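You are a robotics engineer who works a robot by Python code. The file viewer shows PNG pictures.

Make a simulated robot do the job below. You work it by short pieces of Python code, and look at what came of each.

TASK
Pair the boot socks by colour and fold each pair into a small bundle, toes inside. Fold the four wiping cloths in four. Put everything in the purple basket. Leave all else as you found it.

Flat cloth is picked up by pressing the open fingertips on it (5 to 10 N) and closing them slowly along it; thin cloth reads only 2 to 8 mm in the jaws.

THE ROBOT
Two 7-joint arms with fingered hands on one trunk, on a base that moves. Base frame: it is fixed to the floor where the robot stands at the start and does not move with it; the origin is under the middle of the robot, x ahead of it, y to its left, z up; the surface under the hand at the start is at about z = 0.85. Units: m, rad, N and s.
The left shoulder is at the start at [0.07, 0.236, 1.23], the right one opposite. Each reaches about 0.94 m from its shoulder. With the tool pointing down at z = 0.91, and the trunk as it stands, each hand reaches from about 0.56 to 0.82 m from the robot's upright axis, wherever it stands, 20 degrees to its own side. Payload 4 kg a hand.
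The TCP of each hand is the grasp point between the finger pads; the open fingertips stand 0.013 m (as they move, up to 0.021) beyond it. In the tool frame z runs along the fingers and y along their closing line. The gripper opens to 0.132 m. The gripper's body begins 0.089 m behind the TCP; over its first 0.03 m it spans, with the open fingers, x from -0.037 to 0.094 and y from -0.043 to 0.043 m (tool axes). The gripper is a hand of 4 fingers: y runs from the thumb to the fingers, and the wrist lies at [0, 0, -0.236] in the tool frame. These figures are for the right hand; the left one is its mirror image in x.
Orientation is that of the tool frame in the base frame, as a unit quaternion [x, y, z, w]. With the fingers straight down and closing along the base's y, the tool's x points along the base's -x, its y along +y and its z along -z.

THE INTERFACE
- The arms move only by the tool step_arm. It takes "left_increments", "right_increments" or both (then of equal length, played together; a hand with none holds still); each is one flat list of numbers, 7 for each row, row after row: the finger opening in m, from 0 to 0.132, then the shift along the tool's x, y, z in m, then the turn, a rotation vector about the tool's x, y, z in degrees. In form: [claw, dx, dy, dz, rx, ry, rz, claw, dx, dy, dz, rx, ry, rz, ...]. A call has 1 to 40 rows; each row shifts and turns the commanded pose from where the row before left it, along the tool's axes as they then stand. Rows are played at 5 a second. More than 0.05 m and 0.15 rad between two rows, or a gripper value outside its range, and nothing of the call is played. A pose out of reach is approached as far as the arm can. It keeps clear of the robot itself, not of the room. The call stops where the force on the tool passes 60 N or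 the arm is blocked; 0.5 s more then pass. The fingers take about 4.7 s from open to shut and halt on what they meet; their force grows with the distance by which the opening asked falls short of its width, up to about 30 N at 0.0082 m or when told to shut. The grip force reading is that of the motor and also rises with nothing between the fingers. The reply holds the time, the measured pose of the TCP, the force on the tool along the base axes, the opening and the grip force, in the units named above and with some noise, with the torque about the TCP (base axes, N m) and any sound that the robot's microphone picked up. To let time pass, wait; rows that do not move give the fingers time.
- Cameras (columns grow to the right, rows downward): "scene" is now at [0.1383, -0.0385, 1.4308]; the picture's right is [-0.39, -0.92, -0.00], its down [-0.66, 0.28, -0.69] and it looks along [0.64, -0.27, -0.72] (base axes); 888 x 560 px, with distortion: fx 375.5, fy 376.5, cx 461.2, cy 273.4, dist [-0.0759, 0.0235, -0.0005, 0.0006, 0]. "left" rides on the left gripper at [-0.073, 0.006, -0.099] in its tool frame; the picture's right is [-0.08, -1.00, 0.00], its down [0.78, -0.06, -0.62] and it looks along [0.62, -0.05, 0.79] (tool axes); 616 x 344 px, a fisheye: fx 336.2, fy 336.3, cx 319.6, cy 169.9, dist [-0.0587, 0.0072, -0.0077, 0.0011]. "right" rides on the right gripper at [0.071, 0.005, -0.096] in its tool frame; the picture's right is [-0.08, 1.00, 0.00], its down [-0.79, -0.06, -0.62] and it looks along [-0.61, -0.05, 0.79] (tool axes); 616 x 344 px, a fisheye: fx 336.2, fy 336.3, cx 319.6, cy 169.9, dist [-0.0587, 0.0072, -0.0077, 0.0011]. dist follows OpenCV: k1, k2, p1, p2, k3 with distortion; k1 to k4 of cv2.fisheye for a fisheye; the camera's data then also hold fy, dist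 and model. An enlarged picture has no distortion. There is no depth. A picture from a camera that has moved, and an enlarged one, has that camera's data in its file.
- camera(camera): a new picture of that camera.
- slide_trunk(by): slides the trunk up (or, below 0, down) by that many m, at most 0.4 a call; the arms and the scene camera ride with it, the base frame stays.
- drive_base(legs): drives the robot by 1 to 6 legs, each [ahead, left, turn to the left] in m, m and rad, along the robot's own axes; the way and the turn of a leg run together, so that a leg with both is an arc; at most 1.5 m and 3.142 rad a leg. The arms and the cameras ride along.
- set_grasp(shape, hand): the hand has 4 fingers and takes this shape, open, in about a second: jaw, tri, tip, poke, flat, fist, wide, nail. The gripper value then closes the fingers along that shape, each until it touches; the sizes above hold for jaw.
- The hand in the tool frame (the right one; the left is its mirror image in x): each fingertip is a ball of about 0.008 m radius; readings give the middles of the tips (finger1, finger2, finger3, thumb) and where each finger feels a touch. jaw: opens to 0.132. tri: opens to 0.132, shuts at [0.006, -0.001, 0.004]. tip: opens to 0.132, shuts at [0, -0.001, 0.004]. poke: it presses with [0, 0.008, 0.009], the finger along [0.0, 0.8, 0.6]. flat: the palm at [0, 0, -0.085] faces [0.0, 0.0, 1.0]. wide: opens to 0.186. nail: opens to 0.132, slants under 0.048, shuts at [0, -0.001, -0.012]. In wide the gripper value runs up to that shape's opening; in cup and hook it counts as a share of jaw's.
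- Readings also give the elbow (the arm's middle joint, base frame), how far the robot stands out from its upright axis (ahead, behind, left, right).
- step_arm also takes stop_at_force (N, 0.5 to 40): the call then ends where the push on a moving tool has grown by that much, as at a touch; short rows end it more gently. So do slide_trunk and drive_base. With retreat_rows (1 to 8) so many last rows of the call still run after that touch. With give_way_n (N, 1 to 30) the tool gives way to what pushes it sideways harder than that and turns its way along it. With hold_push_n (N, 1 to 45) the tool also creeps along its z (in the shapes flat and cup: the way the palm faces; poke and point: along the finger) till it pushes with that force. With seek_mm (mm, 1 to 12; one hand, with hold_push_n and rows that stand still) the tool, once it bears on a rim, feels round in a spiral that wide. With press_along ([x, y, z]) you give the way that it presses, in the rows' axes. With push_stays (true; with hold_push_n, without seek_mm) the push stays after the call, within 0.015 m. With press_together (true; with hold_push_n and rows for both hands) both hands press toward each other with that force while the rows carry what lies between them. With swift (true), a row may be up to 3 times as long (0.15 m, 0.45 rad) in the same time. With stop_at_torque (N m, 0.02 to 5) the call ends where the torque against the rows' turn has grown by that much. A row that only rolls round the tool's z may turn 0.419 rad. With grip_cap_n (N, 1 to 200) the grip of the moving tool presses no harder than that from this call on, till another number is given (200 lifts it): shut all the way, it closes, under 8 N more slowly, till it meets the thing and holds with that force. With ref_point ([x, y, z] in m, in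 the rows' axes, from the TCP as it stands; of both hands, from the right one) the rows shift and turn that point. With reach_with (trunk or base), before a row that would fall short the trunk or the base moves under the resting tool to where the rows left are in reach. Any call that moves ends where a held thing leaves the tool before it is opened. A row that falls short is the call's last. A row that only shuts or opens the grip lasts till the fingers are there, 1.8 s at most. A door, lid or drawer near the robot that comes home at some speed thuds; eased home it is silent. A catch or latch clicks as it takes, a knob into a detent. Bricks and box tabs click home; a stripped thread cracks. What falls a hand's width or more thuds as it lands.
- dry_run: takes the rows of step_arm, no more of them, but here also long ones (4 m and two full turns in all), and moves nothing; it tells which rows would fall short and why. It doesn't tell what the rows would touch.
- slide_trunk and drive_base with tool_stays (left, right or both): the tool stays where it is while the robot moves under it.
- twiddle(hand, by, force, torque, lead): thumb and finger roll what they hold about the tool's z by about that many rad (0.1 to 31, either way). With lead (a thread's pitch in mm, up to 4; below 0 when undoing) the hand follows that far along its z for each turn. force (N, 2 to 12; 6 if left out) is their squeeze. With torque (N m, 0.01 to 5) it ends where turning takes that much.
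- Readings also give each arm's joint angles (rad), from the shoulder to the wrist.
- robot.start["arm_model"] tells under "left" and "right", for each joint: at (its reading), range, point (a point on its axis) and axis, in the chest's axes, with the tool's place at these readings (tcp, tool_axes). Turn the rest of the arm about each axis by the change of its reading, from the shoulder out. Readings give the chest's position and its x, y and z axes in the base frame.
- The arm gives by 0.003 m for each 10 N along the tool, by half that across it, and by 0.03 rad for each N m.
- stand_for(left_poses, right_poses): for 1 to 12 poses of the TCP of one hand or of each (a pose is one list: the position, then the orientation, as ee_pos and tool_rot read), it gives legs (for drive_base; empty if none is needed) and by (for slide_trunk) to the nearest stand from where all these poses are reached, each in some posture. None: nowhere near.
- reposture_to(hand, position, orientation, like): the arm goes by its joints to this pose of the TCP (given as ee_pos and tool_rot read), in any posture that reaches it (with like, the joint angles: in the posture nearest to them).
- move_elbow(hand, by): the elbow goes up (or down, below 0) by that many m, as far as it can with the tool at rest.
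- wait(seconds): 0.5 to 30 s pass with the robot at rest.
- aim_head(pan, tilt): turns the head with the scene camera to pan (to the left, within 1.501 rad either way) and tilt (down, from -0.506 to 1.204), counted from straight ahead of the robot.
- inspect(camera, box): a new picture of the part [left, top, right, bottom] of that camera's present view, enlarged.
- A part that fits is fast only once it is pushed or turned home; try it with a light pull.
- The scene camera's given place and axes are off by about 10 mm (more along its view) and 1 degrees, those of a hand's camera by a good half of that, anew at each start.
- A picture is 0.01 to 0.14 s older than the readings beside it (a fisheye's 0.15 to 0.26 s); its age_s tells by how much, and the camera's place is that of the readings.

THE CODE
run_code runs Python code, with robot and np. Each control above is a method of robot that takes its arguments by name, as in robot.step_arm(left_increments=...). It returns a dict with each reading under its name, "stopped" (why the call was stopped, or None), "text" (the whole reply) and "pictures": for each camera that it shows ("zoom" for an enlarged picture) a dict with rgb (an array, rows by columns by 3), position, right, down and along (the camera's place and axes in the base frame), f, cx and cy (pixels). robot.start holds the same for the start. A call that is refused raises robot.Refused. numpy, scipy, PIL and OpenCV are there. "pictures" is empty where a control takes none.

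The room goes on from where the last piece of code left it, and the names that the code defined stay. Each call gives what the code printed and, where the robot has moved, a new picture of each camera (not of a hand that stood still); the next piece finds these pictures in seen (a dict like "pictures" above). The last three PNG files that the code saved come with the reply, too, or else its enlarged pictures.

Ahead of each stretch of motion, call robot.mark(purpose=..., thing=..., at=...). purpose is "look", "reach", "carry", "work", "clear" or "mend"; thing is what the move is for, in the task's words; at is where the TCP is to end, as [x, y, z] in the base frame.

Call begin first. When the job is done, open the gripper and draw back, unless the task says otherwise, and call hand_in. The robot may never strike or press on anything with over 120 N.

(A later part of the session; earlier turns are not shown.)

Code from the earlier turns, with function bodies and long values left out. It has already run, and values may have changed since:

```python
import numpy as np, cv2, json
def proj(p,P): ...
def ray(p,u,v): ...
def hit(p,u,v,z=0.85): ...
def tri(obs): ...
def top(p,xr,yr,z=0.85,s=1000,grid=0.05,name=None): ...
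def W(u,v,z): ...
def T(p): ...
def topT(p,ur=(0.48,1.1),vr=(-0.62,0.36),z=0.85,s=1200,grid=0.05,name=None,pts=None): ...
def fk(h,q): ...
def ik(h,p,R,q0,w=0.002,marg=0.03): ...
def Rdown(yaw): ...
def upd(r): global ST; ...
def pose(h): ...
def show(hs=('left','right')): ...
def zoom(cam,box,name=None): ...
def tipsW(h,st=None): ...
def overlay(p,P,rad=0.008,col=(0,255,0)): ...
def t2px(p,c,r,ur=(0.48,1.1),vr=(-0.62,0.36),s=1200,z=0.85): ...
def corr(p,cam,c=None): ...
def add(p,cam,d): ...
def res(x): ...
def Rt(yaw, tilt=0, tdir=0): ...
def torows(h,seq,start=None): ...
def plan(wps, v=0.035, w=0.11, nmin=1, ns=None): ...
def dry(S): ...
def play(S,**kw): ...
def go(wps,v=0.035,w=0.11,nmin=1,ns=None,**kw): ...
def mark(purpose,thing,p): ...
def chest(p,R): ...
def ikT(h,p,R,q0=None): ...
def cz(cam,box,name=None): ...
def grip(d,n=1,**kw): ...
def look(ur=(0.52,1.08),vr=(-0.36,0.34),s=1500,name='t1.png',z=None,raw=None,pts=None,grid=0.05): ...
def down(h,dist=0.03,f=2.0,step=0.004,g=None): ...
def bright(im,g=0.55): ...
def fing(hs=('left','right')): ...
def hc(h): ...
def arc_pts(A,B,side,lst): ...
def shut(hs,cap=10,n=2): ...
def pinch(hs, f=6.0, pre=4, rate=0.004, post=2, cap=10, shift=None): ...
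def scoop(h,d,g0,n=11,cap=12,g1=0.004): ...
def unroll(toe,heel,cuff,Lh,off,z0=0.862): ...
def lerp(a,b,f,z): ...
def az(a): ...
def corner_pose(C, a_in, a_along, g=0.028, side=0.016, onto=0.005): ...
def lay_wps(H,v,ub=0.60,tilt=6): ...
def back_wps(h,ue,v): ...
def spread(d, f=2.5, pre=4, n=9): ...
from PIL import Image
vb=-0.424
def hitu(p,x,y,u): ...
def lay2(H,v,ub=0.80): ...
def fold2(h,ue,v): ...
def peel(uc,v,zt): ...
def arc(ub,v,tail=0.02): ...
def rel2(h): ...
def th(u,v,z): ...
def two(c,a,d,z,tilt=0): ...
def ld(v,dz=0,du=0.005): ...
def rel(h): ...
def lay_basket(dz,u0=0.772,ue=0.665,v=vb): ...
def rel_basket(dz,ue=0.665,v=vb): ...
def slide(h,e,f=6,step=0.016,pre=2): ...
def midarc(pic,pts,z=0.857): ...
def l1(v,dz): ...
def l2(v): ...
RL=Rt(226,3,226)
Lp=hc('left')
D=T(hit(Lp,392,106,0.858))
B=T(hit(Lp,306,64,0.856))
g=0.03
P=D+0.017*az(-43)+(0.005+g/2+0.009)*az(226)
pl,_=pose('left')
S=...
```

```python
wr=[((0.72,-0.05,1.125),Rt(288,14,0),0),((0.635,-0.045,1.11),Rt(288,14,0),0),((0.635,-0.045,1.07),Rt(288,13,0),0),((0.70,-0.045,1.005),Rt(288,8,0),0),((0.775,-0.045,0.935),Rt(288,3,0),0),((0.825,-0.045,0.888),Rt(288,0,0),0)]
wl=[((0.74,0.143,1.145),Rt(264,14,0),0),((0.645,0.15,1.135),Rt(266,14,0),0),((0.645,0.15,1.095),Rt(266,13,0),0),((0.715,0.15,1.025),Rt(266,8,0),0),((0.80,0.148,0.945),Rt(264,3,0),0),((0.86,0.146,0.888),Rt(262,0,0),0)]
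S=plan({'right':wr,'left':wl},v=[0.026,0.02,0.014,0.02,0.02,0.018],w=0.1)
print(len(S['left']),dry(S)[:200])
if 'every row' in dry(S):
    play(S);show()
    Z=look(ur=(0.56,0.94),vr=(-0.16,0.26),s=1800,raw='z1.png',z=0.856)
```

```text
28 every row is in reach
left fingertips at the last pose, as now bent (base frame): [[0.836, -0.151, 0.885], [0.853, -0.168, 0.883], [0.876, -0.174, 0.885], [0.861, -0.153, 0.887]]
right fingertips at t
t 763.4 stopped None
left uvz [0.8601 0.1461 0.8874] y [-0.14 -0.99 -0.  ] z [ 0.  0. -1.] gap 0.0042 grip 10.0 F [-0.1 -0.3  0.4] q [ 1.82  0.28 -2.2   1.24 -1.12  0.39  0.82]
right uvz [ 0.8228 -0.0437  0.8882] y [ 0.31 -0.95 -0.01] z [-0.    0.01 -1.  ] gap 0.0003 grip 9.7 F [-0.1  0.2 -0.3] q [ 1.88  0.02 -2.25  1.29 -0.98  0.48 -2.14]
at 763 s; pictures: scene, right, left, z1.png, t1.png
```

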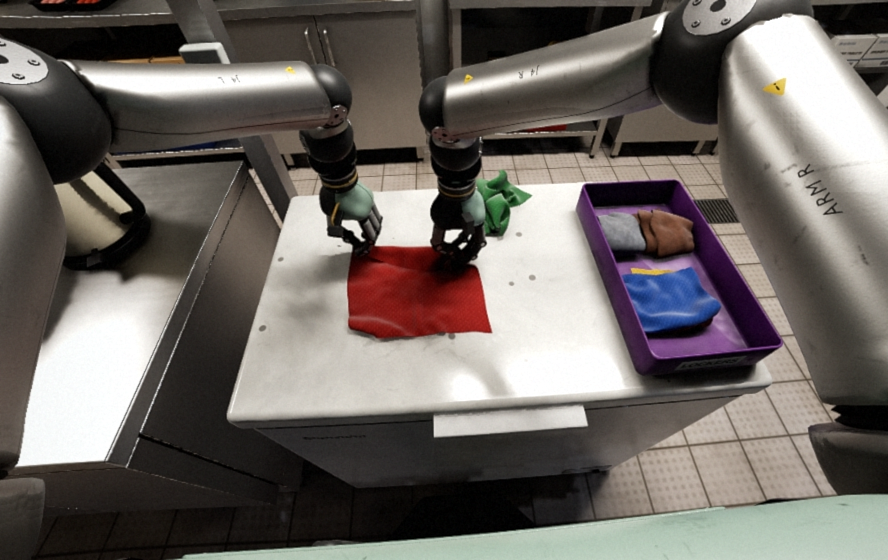

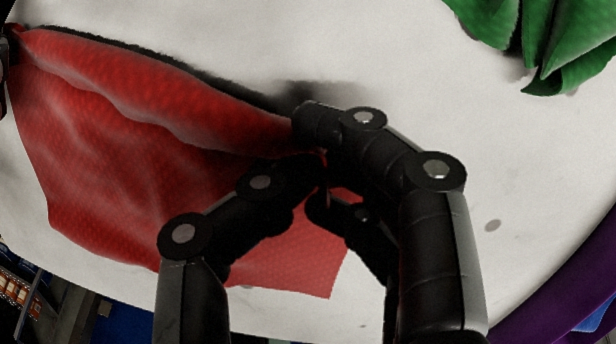

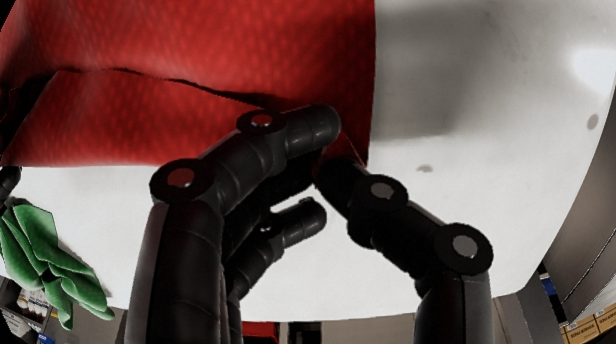

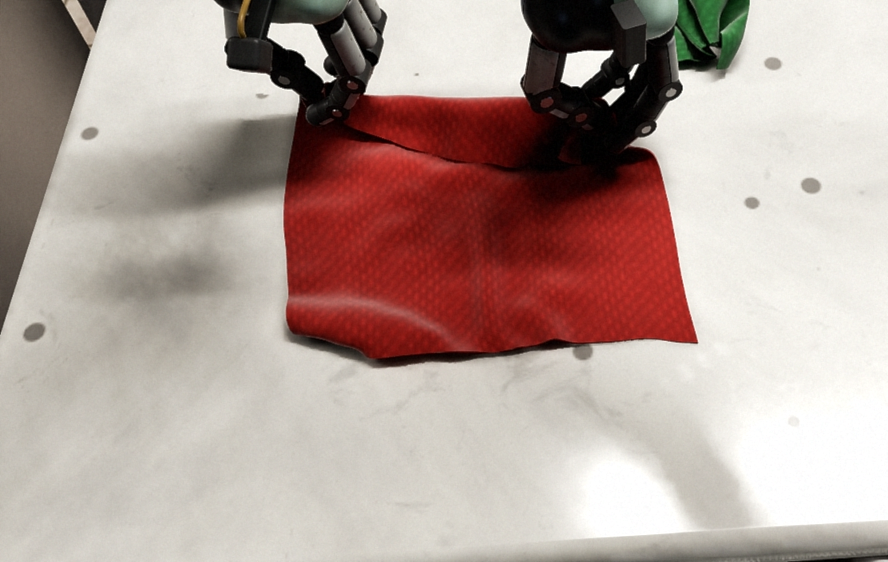

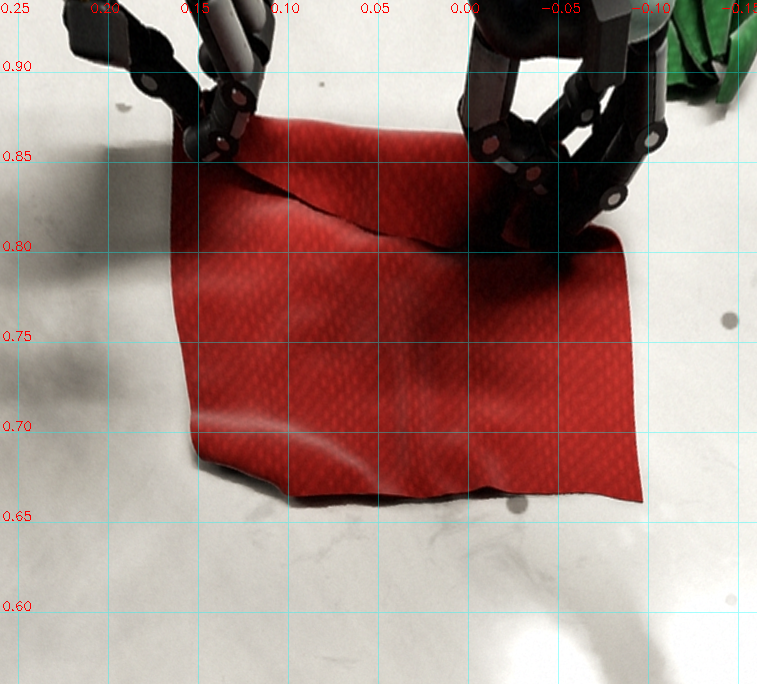

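```python
g=0.03
wr=[((0.853,-0.062,0.884),Rt(290),0),((0.855,-0.062,0.883),Rt(290),g),((0.858,-0.06,0.915),Rt(286),g),((0.83,-0.09,0.95),Rt(240),g),((0.78,-0.12,0.955),Rt(190),g)]
wl=[((0.878,0.148,0.884),Rt(262),0),((0.88,0.148,0.883),Rt(262),g),((0.885,0.15,0.915),Rt(260),g),((0.84,0.18,0.95),Rt(220),g),((0.785,0.19,0.955),Rt(184),g)]
S=plan({'right':wr,'left':wl},v=[0.012,0.005,0.012,0.03,0.03],w=0.13,ns=[2,5,2,1,1])
print(len(S['left']),dry(S)[:100])
if 'every row' in dry(S):
    mark('clear','red wiping cloth',(0.78,-0.12,0.955))
    play(S);show()
    Z=look(ur=(0.60,0.94),vr=(-0.16,0.24),s=2000,raw='z1.png',z=0.856)
```

```text
24 every row is in reach
left fingertips at the last pose, as now bent (base frame): [[0.805, -0.068, 0
t 769.9 stopped None
left uvz [0.7854 0.1894 0.9557] y [-1.   -0.07  0.  ] z [ 0.  0. -1.] gap 0.0306 grip 0.1 F [ 0.  -0.3  0.8] q [ 2.06  0.52 -2.21  1.67 -1.15  0.37 -0.41]
right uvz [ 0.7811 -0.12    0.9554] y [-0.98 -0.17  0.01] z [-0.01  0.   -1.  ] gap 0.0297 grip 0.1 F [ 0.   0.2 -0.6] q [ 1.93  0.35 -2.    1.6  -1.26  0.33 -0.51]
at 770 s; pictures: scene, right, left, z1.png, t1.png
```

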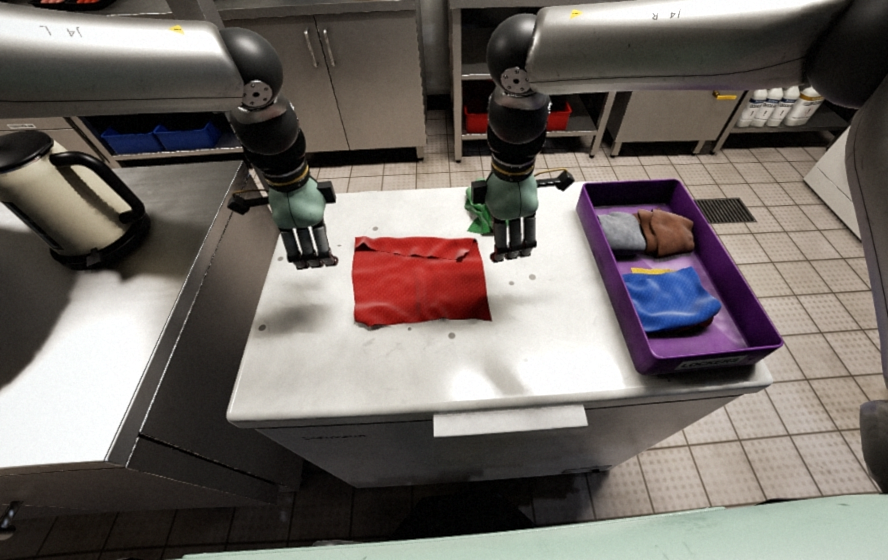

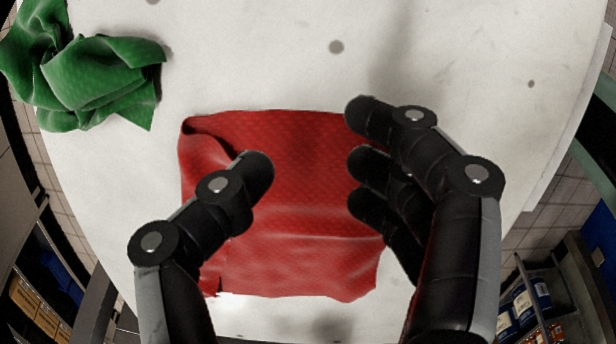

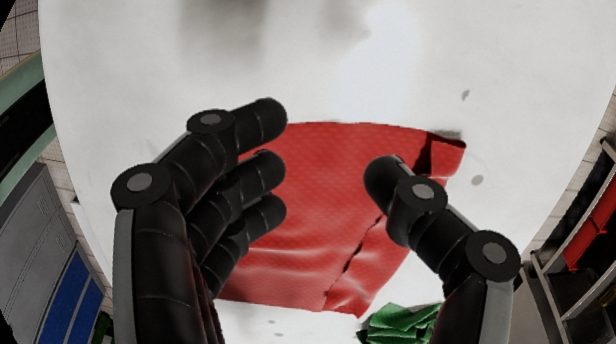

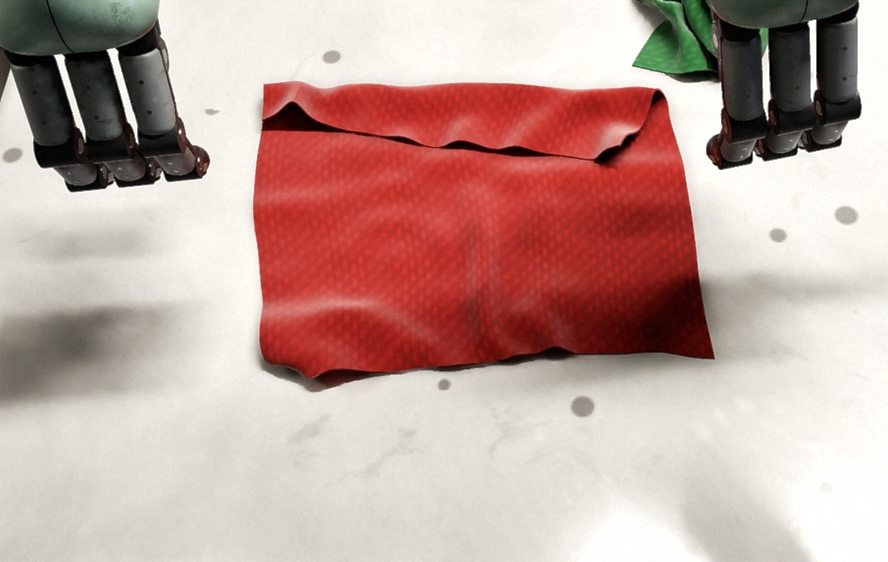

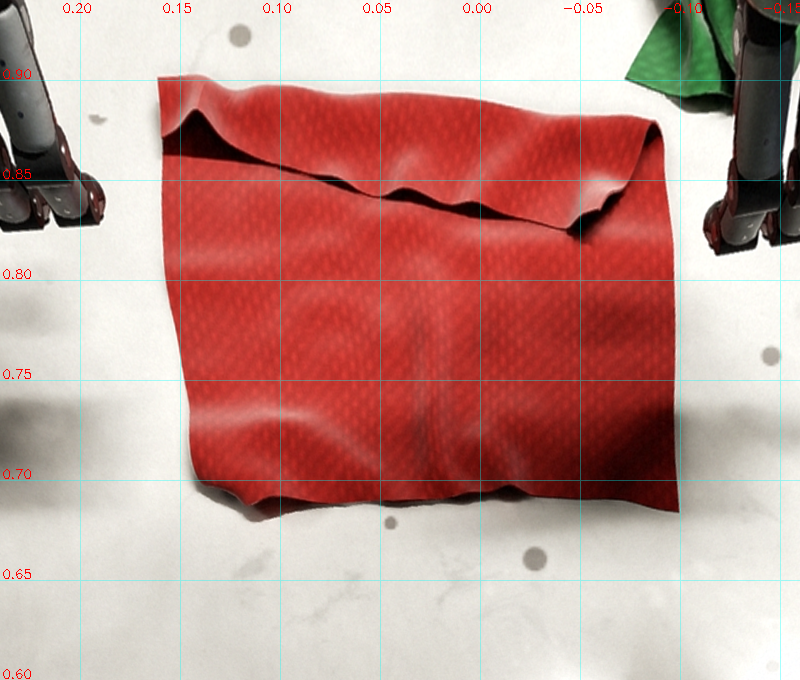

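```python
g=0.036;Rq=Rt(181,1.5,181)
PL=np.array([0.792,0.138]);PR=np.array([0.798,-0.078])
mark('reach','red wiping cloth',(*PR,0.868))
S=plan({'left':[((*PL,0.897),Rq,g),((*PL,0.873),Rq,g)],'right':[((*PR,0.897),Rq,g),((*PR,0.873),Rq,g)]},v=[0.022,0.008],w=0.11)
print(dry(S)[:30]);play(S)
Lp=hc('left');Rp=hc('right');Image.fromarray(np.vstack([Lp['rgb'],Rp['rgb']])).save('h.png')
mark('work','red wiping cloth',(0.80,-0.1,1.03))
pinch(['left','right'],f=6,pre=4,cap=10);show();fing()
pl,_=pose('left');pr,_=pose('right')
S=plan({'left':[(pl+[0,0,0.022],None,0),((0.794,0.138,0.97),Rt(180),0),((0.797,0.105,1.04),Rt(180),0)],'right':[(pr+[0,0,0.022],None,0),((0.797,-0.077,0.97),Rt(180),0),((0.797,-0.11,1.04),Rt(180),0)]},v=[0.007,0.018,0.018])
play(S);show()
Z=cz('scene',[330,150,580,330],'z1.png')
```

```text
every row is in reach
left fin
t 777.3 stopped None
left uvz [0.7907 0.1372 0.8658] y [-1.   -0.02  0.03] z [-0.03 -0.01 -1.  ] gap 0.0063 grip 9.9 F [-0.5 -0.4  5.5] q [ 1.85  0.38 -2.21  1.54 -1.06  0.3  -0.41]
right uvz [ 0.7985 -0.0782  0.8664] y [-1.   -0.01  0.02] z [-0.02 -0.   -1.  ] gap 0.003 grip 9.5 F [0.2 0.5 7. ] q [ 1.74  0.19 -2.02  1.37 -1.19  0.26 -0.39]
left tips [[-23.0, 7.4, 2.4], [-0.3, 11.4, 3.7], [22.9, 6.2, 2.9], [-0.3, -7.4, 1.0]] gap 0.0063 grip 9.9
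right tips [[22.9, 3.9, 4.3], [-0.3, 10.5, 4.8], [-23.1, 5.7, 4.4], [0.0, -7.1, 2.1]] gap 0.003 grip 9.5
t 780.8 stopped None
left uvz [0.7973 0.1038 1.0374] y [-1.    0.01 -0.  ] z [ 0.  0. -1.] gap 0.0033 grip 10.0 F [ 0.  -0.4  0.6] q [ 2.14  0.32 -2.1   1.54 -1.26  0.54 -0.43]
right uvz [ 0.7966 -0.1101  1.0373] y [-1. -0.  0.] z [-0. -0. -1.] gap 0.0033 grip 10.4 F [-0.1 -0.  -0.4] q [ 2.14  0.26 -2.1   1.52 -1.23  0.56 -0.35]
at 782 s; pictures: scene, right, left, h.png, z1.png
```

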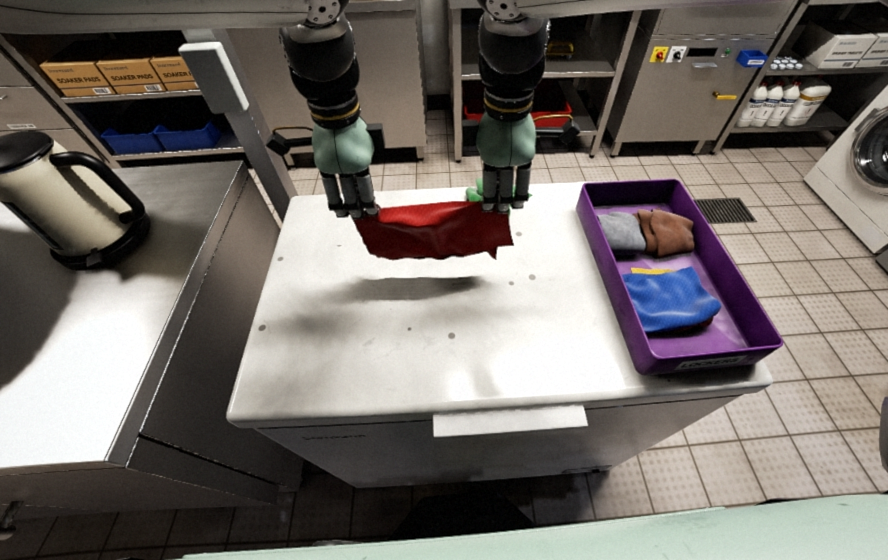

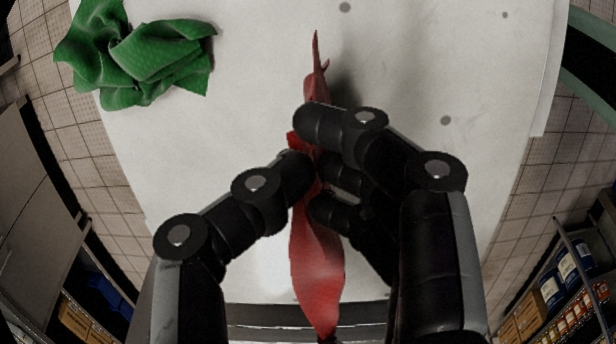

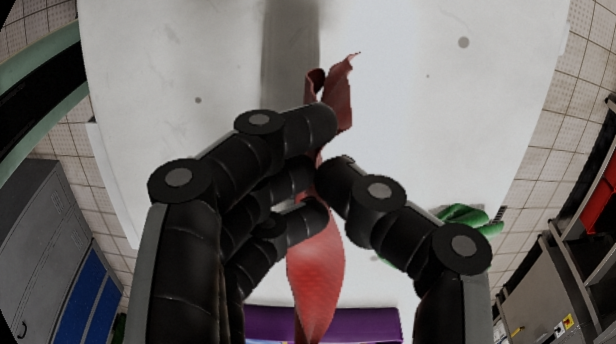

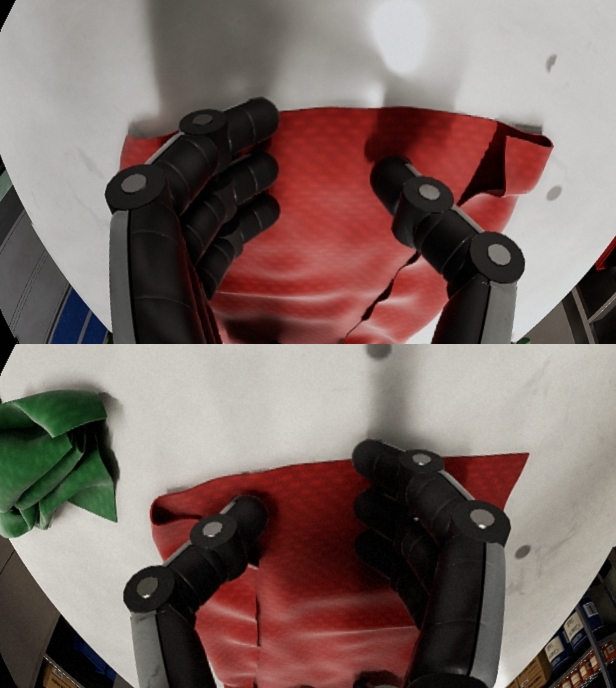

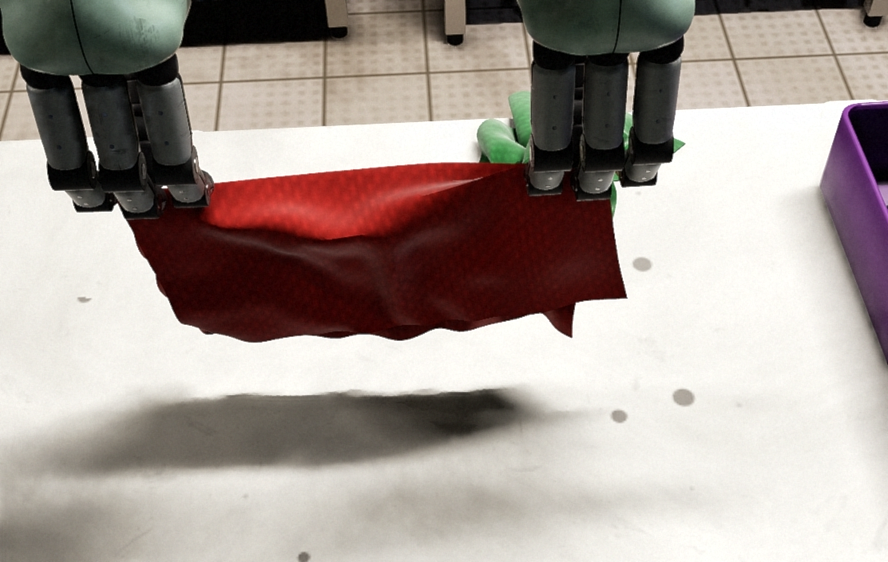

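```python
def l3(v,u0=0.797): return [((u0-0.002,v,1.0),Rt(180,2,0),0),((u0-0.03,v,0.974),Rt(180,6,0),0),((u0-0.07,v,0.94),Rt(180,12,0),0),((u0-0.113,v,0.90),Rt(180,20,0),0),((u0-0.142,v,0.881),Rt(180,24,0),0)]
S=plan({'left':l3(0.106),'right':l3(-0.111)},v=0.014,w=0.08);print(dry(S)[:30]);play(S);show()
Lp=hc('left');Rp=hc('right');Image.fromarray(np.vstack([Lp['rgb'],Rp['rgb']])).save('h.png')
mark('clear','red wiping cloth',(0.618,-0.111,0.92))
S=plan({'left':rel('left')+[((0.67,0.17,0.97),Rt(180,8,0),0.035),((0.73,0.22,0.98),Rt(180,0,0),0.035)],
        'right':rel('right')+[((0.65,-0.125,0.96),Rt(155,8,0),0.05),((0.69,-0.15,0.975),Rt(125,0,0),0.05)]},v=[0.004,0.005,0.009,0.018,0.035,0.035],w=0.12,ns=[3,2,1,1,1,1])
print(dry(S)[:60])
if 'every row' in dry(S):
    play(S);show()
    Z=look(ur=(0.56,0.86),vr=(-0.22,0.2),s=2200,raw='z1.png')
```

```text
every row is in reach
left fin
t 786.5 stopped None
left uvz [0.6546 0.106  0.8815] y [-0.91 -0.   -0.4 ] z [ 0.4  -0.   -0.91] gap 0.0033 grip 9.6 F [ 0.2 -0.2  0.4] q [ 1.92  0.41 -2.19  2.37 -1.12 -0.5   0.29]
right uvz [ 0.6555 -0.11    0.8801] y [-0.91  0.   -0.4 ] z [ 0.4  -0.   -0.91] gap 0.0033 grip 10.1 F [ 0.3 -0.1 -0.3] q [ 1.94  0.25 -2.18  2.32 -1.12 -0.45  0.42]
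every row is in reach
left fingertips at the last pose, as n
t 790.6 stopped None
left uvz [0.7297 0.2202 0.9801] y [-1.  0. -0.] z [ 0. -0. -1.] gap 0.0351 grip 0.0 F [-0.4 -0.4  0.5] q [ 2.16  0.7  -2.19  1.91 -1.22  0.34 -0.44]
right uvz [ 0.6901 -0.1508  0.9757] y [-0.58  0.82  0.  ] z [ 0.  0. -1.] gap 0.0492 grip 0.1 F [ 0.1 -0.2 -0.4] q [ 2.07  0.52 -2.01  2.03 -1.22  0.3   0.86]
at 791 s; pictures: scene, right, left, h.png, z1.png, t1.png
```

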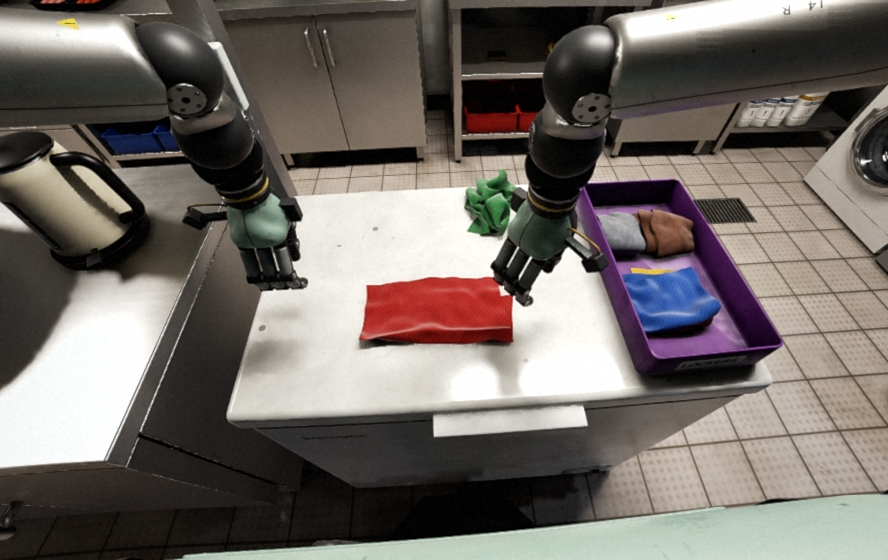

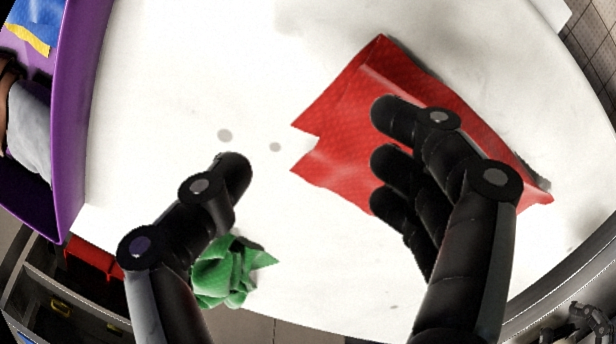

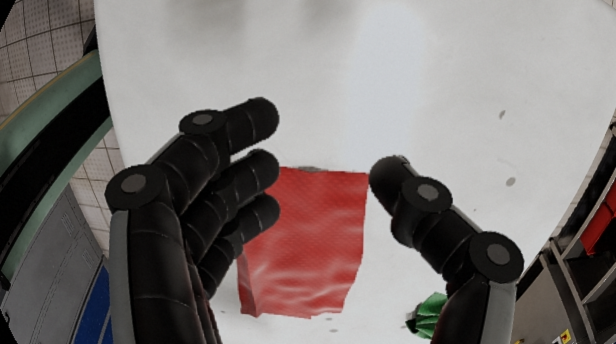

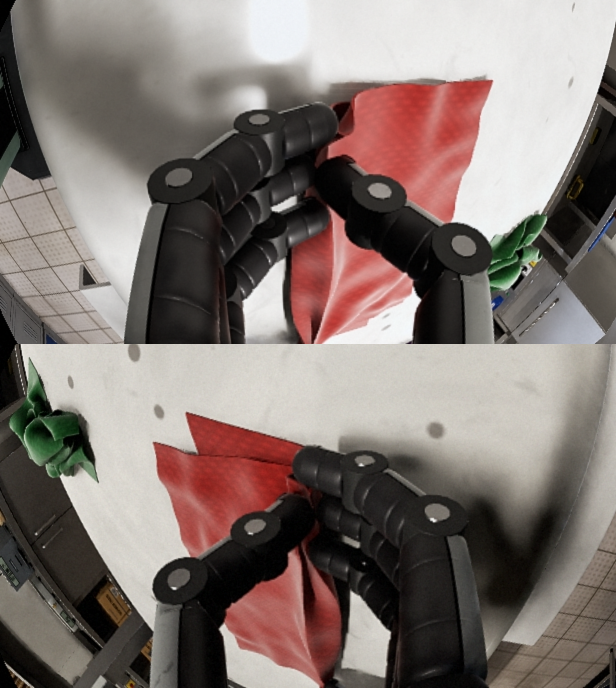

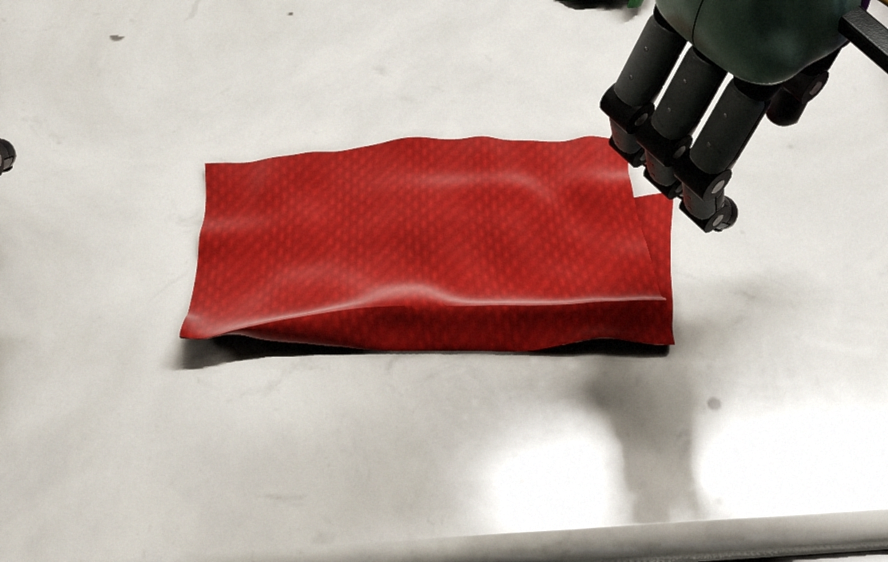

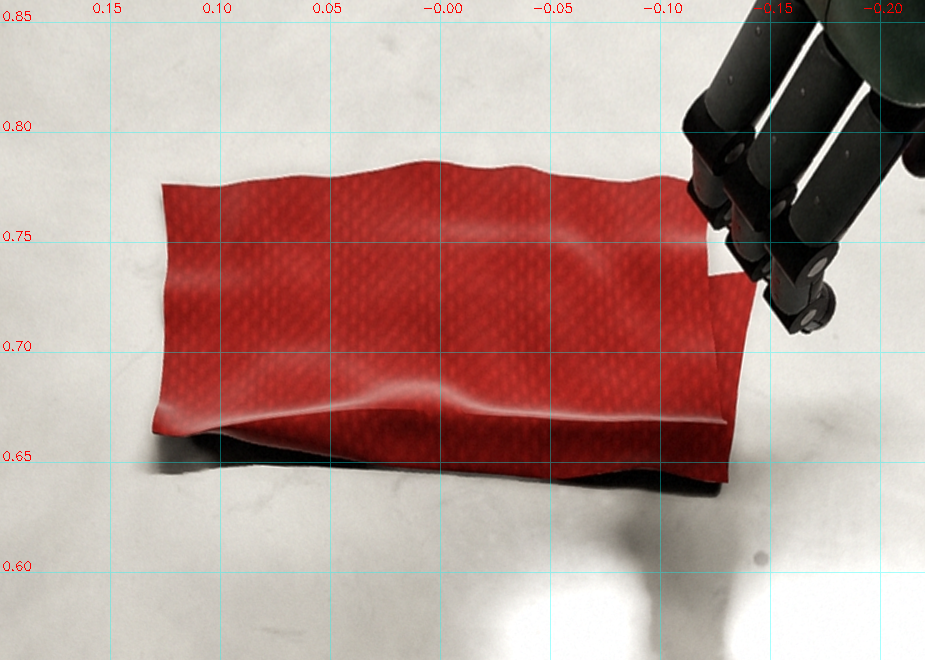

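```python
P=(0.713,-0.002,0.878)
mark('reach','red wiping cloth',P)
Rq=Rt(89,1.5,89)
S=plan({'right':[((0.71,-0.035,0.93),Rt(95),0.05),((P[0],P[1],0.896),Rq,0.05),(P,Rq,0.05)],'left':[((0.74,0.25,0.99),None,None),(None,None,None),(None,None,None)]},v=[0.03,0.02,0.008],w=0.125)
print(dry(S)[:30])
play(S)
mark('work','red wiping cloth',(P[0],P[1],0.868))
pinch(['right'],f=7,pre=5,cap=10);show(['right']);fing(['right'])
Z=cz('scene',[340,240,560,380],'z1.png')
```

```text
every row is in reach
left fin
t 799.0 stopped None
right uvz [7.136e-01 6.000e-04 8.653e-01] y [0.02 1.   0.03] z [ 0.    0.03 -1.  ] gap 0.0102 grip 10.2 F [-0.5  1.   7.3] q [ 1.75  0.11 -1.98  1.64 -1.13  0.15  1.54]
right tips [[22.9, 8.5, 2.9], [0.5, 13.3, 4.4], [-22.5, 9.4, 3.0], [-0.1, -8.2, 1.8]] gap 0.0102 grip 10.2
at 799 s; pictures: scene, right, left, z1.png
```

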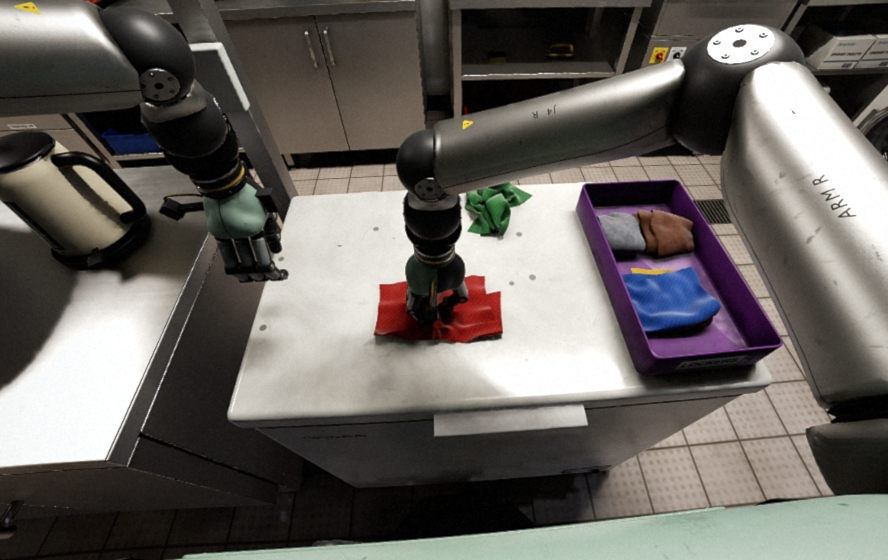

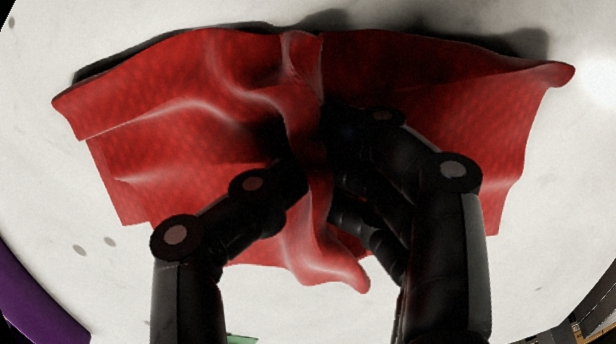

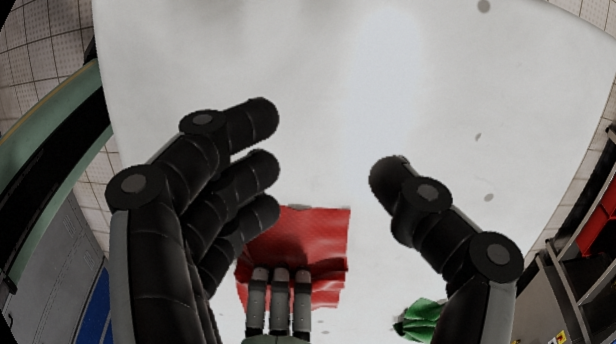

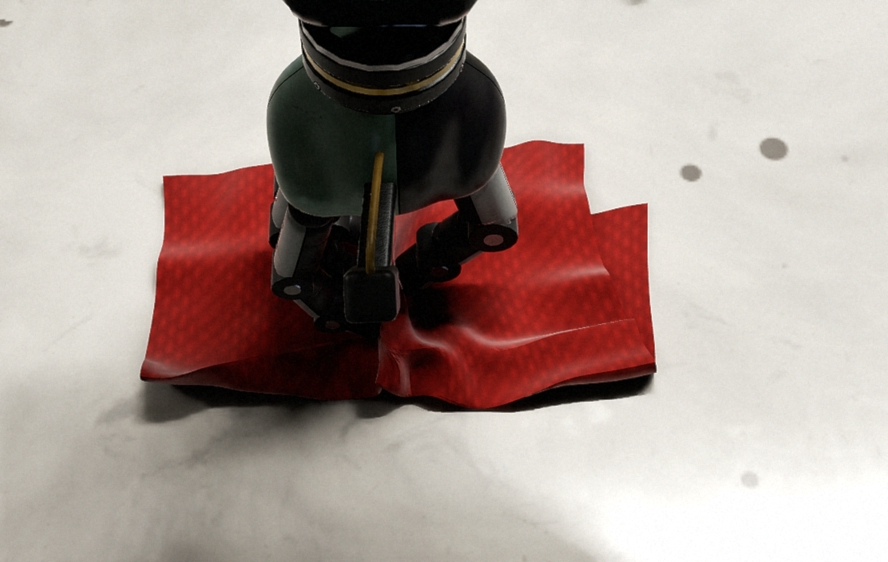

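```python
mark('carry','red wiping cloth',(0.668,vb,0.915))
p,_=pose('right')
S=plan({'right':[((p[0],p[1],0.886),Rq,0),((p[0],p[1],0.985),Rt(90),0),((0.715,-0.06,1.05),Rt(116),0),((0.745,-0.22,1.09),Rt(150),0),((0.772,-0.39,1.09),Rt(178),0),((0.775,vb,1.05),Rt(180,6,0),0)]},v=[0.008,0.02,0.027,0.035,0.03,0.016],w=0.11)
print(len(S['right']),dry(S)[:30])
play(S);show(['right'])
Z=cz('scene',[570,150,800,370],'z1.png')
a=cz('right',[200,0,410,180],'z2.png')
```

```text
27 every row is in reach
right fi
t 805.5 stopped None
right uvz [ 0.7737 -0.4252  1.0495] y [-0.99  0.   -0.1 ] z [ 0.1  -0.   -0.99] gap 0.0012 grip 9.8 F [ 0.1 -0.2 -0.4] q [ 2.44  0.89 -2.47  1.7  -1.26  0.41 -0.9 ]
at 806 s; pictures: scene, right, z1.png, z2.png
```

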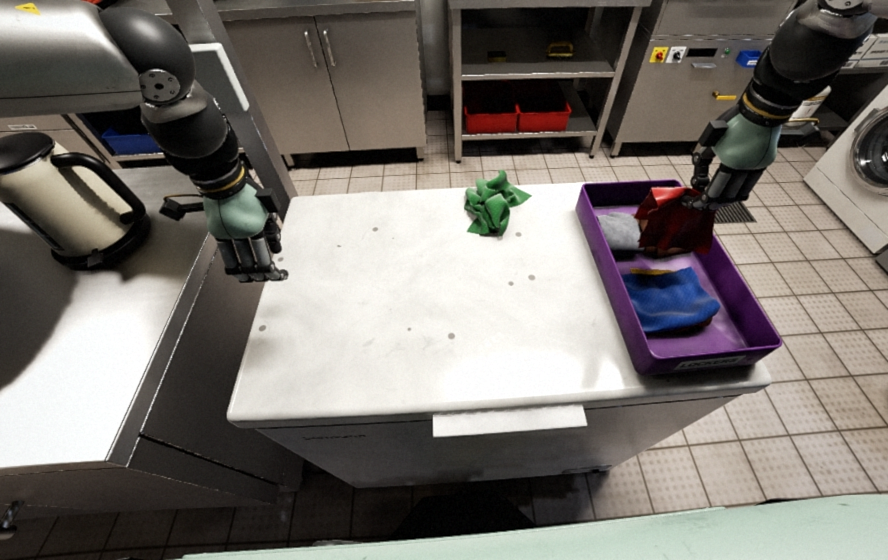

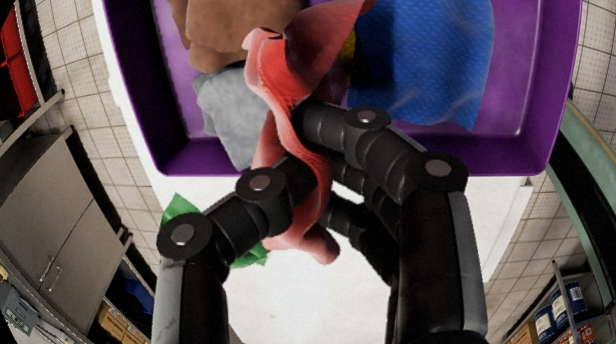

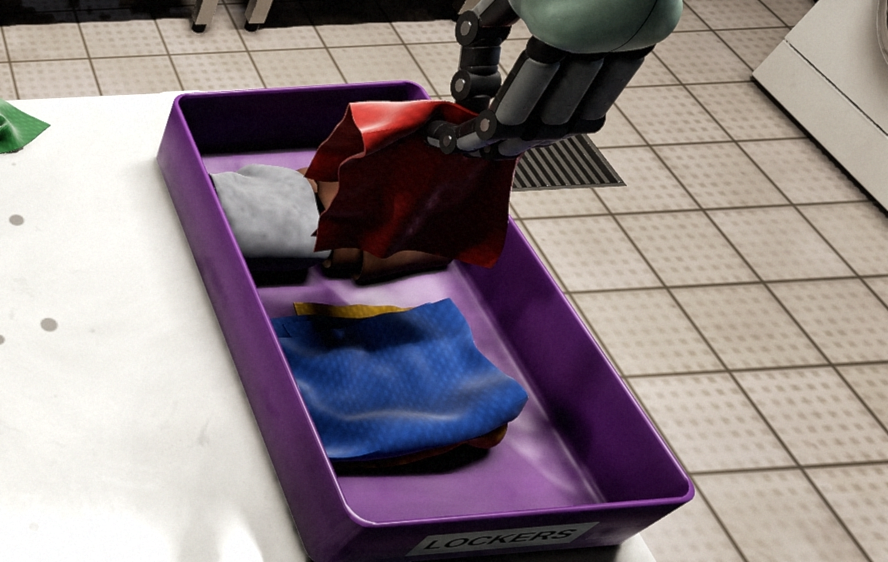

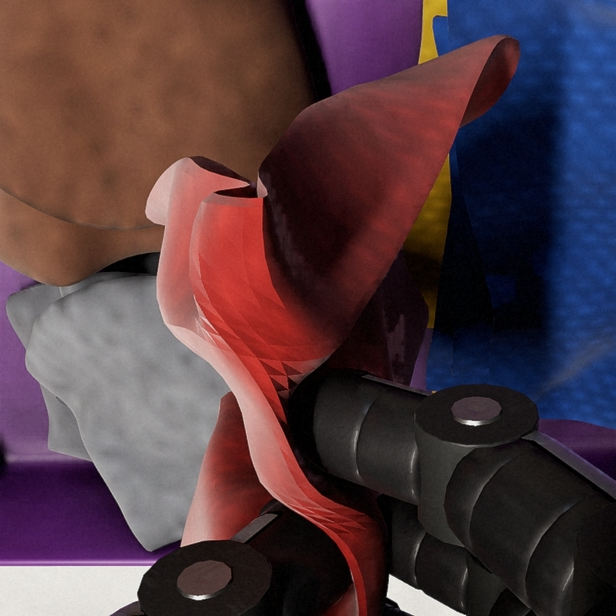

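```python
wp=[((0.783,vb,1.03),Rt(180,17,0),0),((0.780,vb,1.003),Rt(180,26,0),0),((0.753,vb,0.988),Rt(180,26,0),0),((0.723,vb,0.961),Rt(180,25,0),0),((0.690,vb,0.933),Rt(180,23,0),0),((0.664,vb,0.917),Rt(180,22,0),0)]
S=plan({'right':wp},v=0.014,w=0.1);print(dry(S)[:30]);play(S);show(['right'])
a=cz('right',[120,0,400,300],'z3.png')
mark('clear','red wiping cloth',(0.66,-0.434,1.03))
S=plan({'right':rel_basket(0.030,ue=0.664)},v=[0.004,0.005,0.008,0.018,0.03],w=0.1,ns=[3,3,2,1,1]);print(dry(S)[:30]);play(S);show(['right'])
Z=cz('scene',[590,220,760,360],'z1.png')
a=cz('right',[120,0,400,200],None);topT(a,(0.58,0.85),(-0.54,-0.31),0.89,2400,name='t2.png')
```

```text
every row is in reach
right fi
t 809.6 stopped None
right uvz [ 0.6636 -0.4236  0.9171] y [-0.93  0.   -0.38] z [ 0.38 -0.   -0.93] gap 0.0012 grip 9.9 F [ 0.4  0.1 -0.3] q [ 2.08  1.56 -2.16  2.29 -1.21 -0.3  -0.89]
every row is in reach
right fi
t 813.2 stopped None
right uvz [ 0.6603 -0.4335  1.0292] y [-1.  0.  0.] z [-0.  0. -1.] gap 0.0339 grip 0.0 F [ 0.2  0.2 -0.6] q [ 2.58  1.14 -2.48  2.   -1.46  0.35 -0.86]
at 813 s; pictures: scene, right, z3.png, z1.png, t2.png
```

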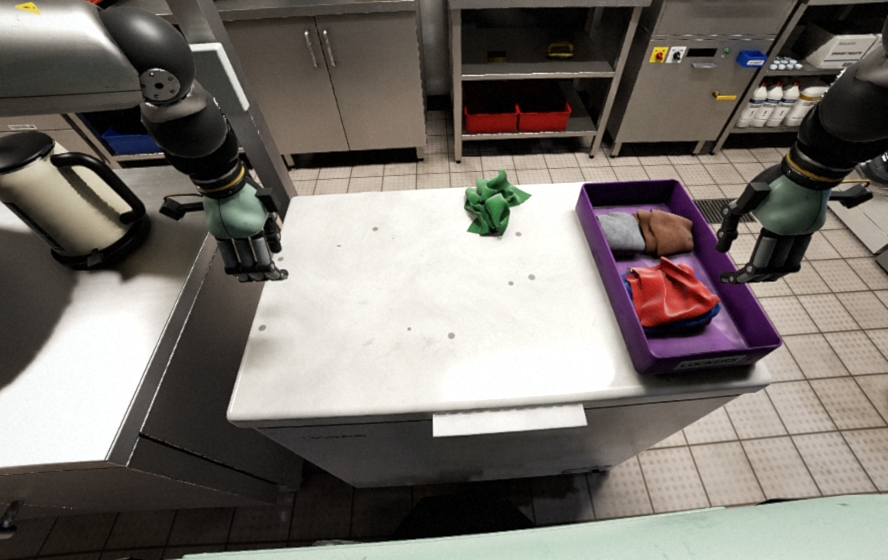

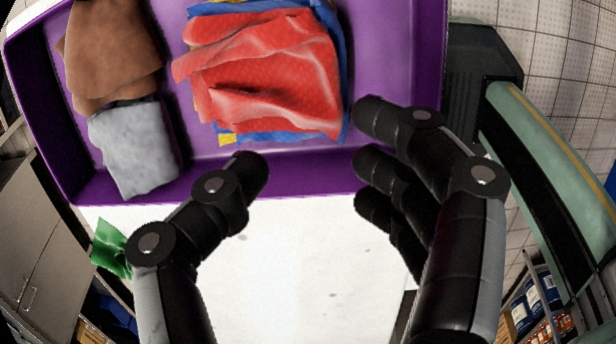

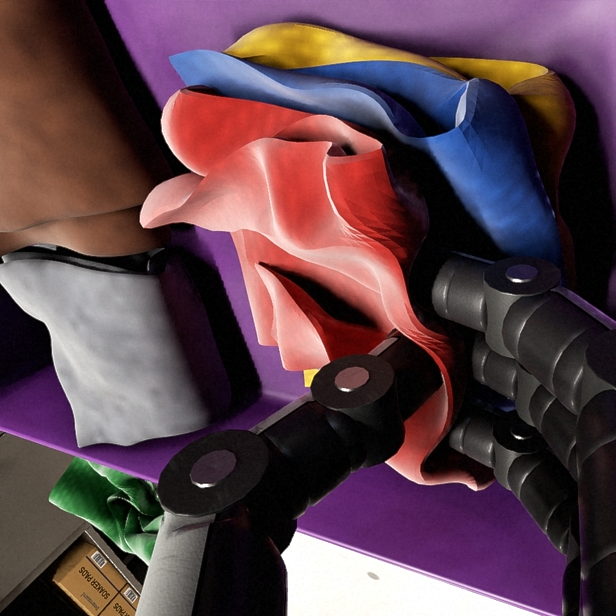

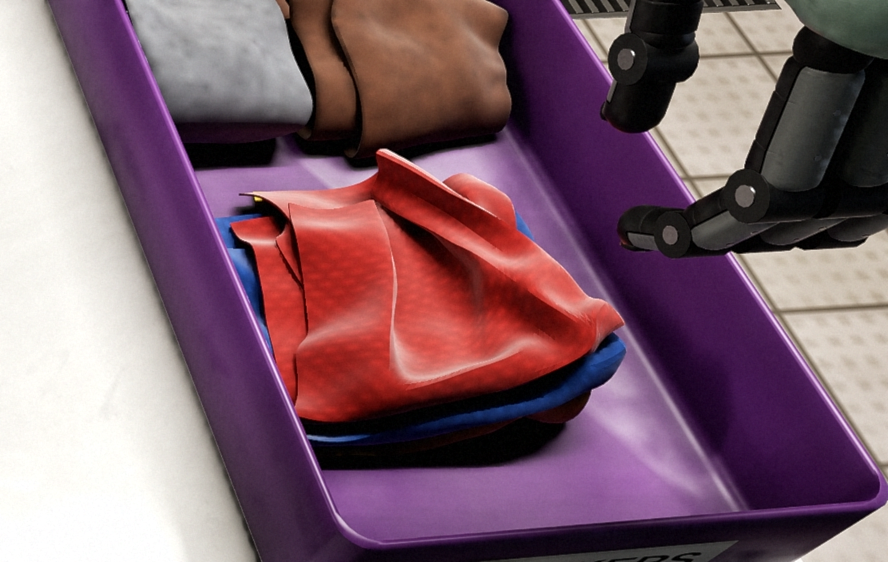

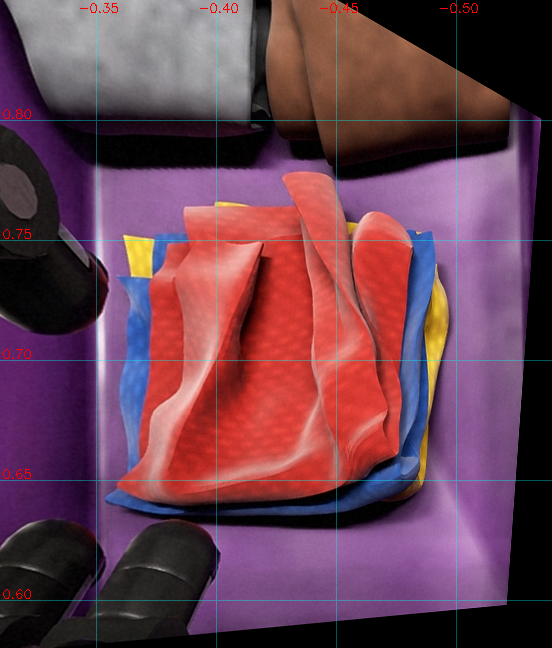

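```python
a=cz('right',[150,0,360,160],'z2.png')
c=cz('scene',[615,245,725,330],'z1.png')
```

```text
at 813 s; pictures: z2.png, z1.png
```

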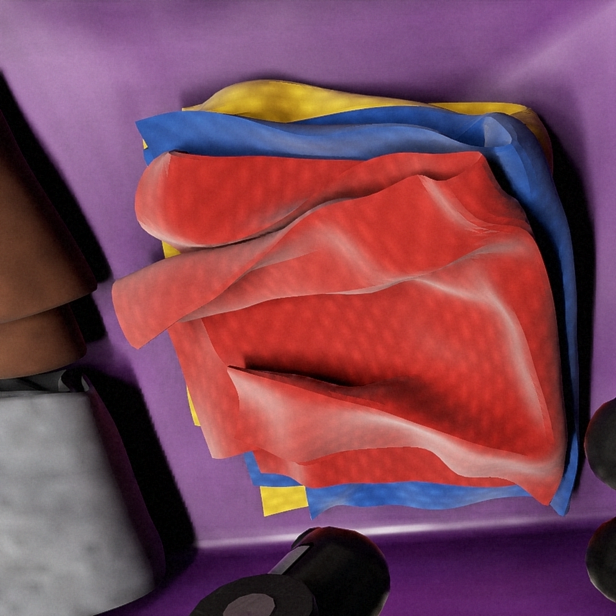

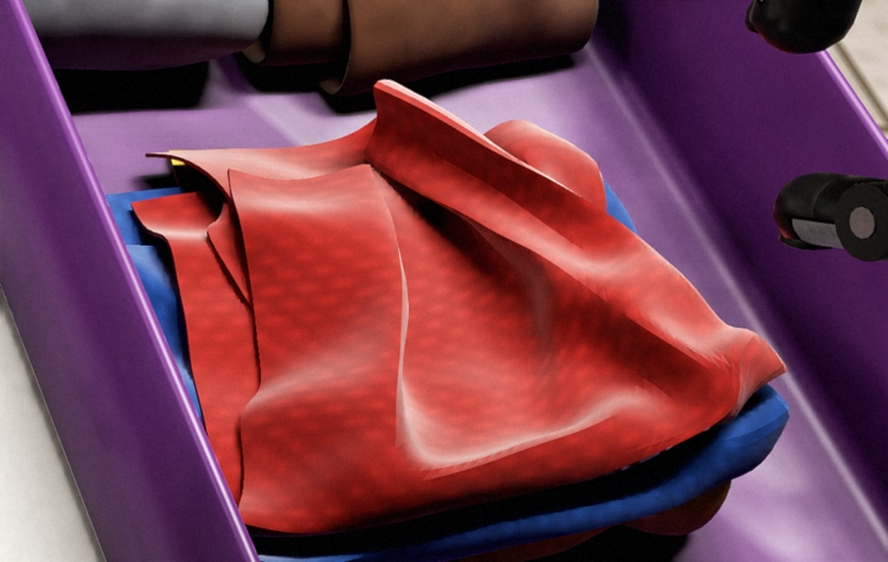

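```python
for n,s_,r_ in [('fin top far',(383,80),(112,287)),('fin foot far',(372,160),(170,327)),('fin knee',(377,115),(138,347)),('ridge tip',(370,165),(228,366)),('corner3',(146,155),(215,457)),('corner top',(229,169),(258,448)),('spine right',(787,372),(484,152)),('fin mid',(585,232),(325,202))]:
    X,e=tri([(c,*s_),(a,*r_)]);print(n,T(X).round(3),round(e[0],4))
```

```text
fin top far [ 0.784 -0.443  0.88 ] 0.0016
fin foot far [ 0.764 -0.431  0.878] 0.0046
fin knee [ 0.77 -0.43  0.89] 0.0045
ridge tip [ 0.748 -0.42   0.89 ] 0.0005
corner3 [ 0.774 -0.373  0.865] 0.0001
corner top [ 0.752 -0.384  0.883] 0.0021
spine right [ 0.658 -0.48   0.915] 0.0009
fin mid [ 0.71  -0.465  0.897] 0.0053
at 813 s; pictures: none, as the robot has not moved
```

```python
RL=Rt(155,14,-25);offm=RL@np.array([0,0.007,0.007])
C=np.array([0.910,-0.089,0.868]);P=C-offm;print(P)
S=plan({'left':[((0.82,0.08,0.96),Rt(165,8,-25),0),(P+[-0.012,0.006,0.04],RL,0),(P+[0,0,0.008],RL,0)],'right':[((0.67,-0.40,1.02),None,0.036),((0.69,-0.34,1.01),None,None),((0.70,-0.31,1.0),None,None)]},v=[0.035,0.028,0.01],w=0.11)
print(dry(S)[:150]);print(dry(plan({'left':[(P+[0.01,-0.005,-0.012],RL,0)]}))[:100])
if 'every row' in dry(S):
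    mark('reach','green wiping cloth',tuple(P))
    play(S);show(['left'])
    b=cz('left',[220,60,440,260],'z1.png')
    c=cz('scene',[445,160,550,255],'z2.png')
```

```text
[ 0.91462092 -0.09115477  0.87648552]
every row is in reach
left fingertips at the last pose, as now bent (base frame): [[0.829, -0.364, 0.871], [0.813, -0.381, 0.871], [0.797, -0.397, 0.8
every row is in reach
left fingertips at the last pose, as now bent (base frame): [[0.837, -0.372, 0
t 817.6 stopped None
left uvz [ 0.9164 -0.0884  0.8819] y [-0.88  0.41 -0.23] z [ 0.21 -0.1  -0.97] gap 0.0 grip 9.9 F [ 0.1 -0.5  0.3] q [ 1.72 -0.22 -2.23  0.82 -0.92  0.41 -0.8 ]
at 818 s; pictures: scene, right, left, z1.png, z2.png
```

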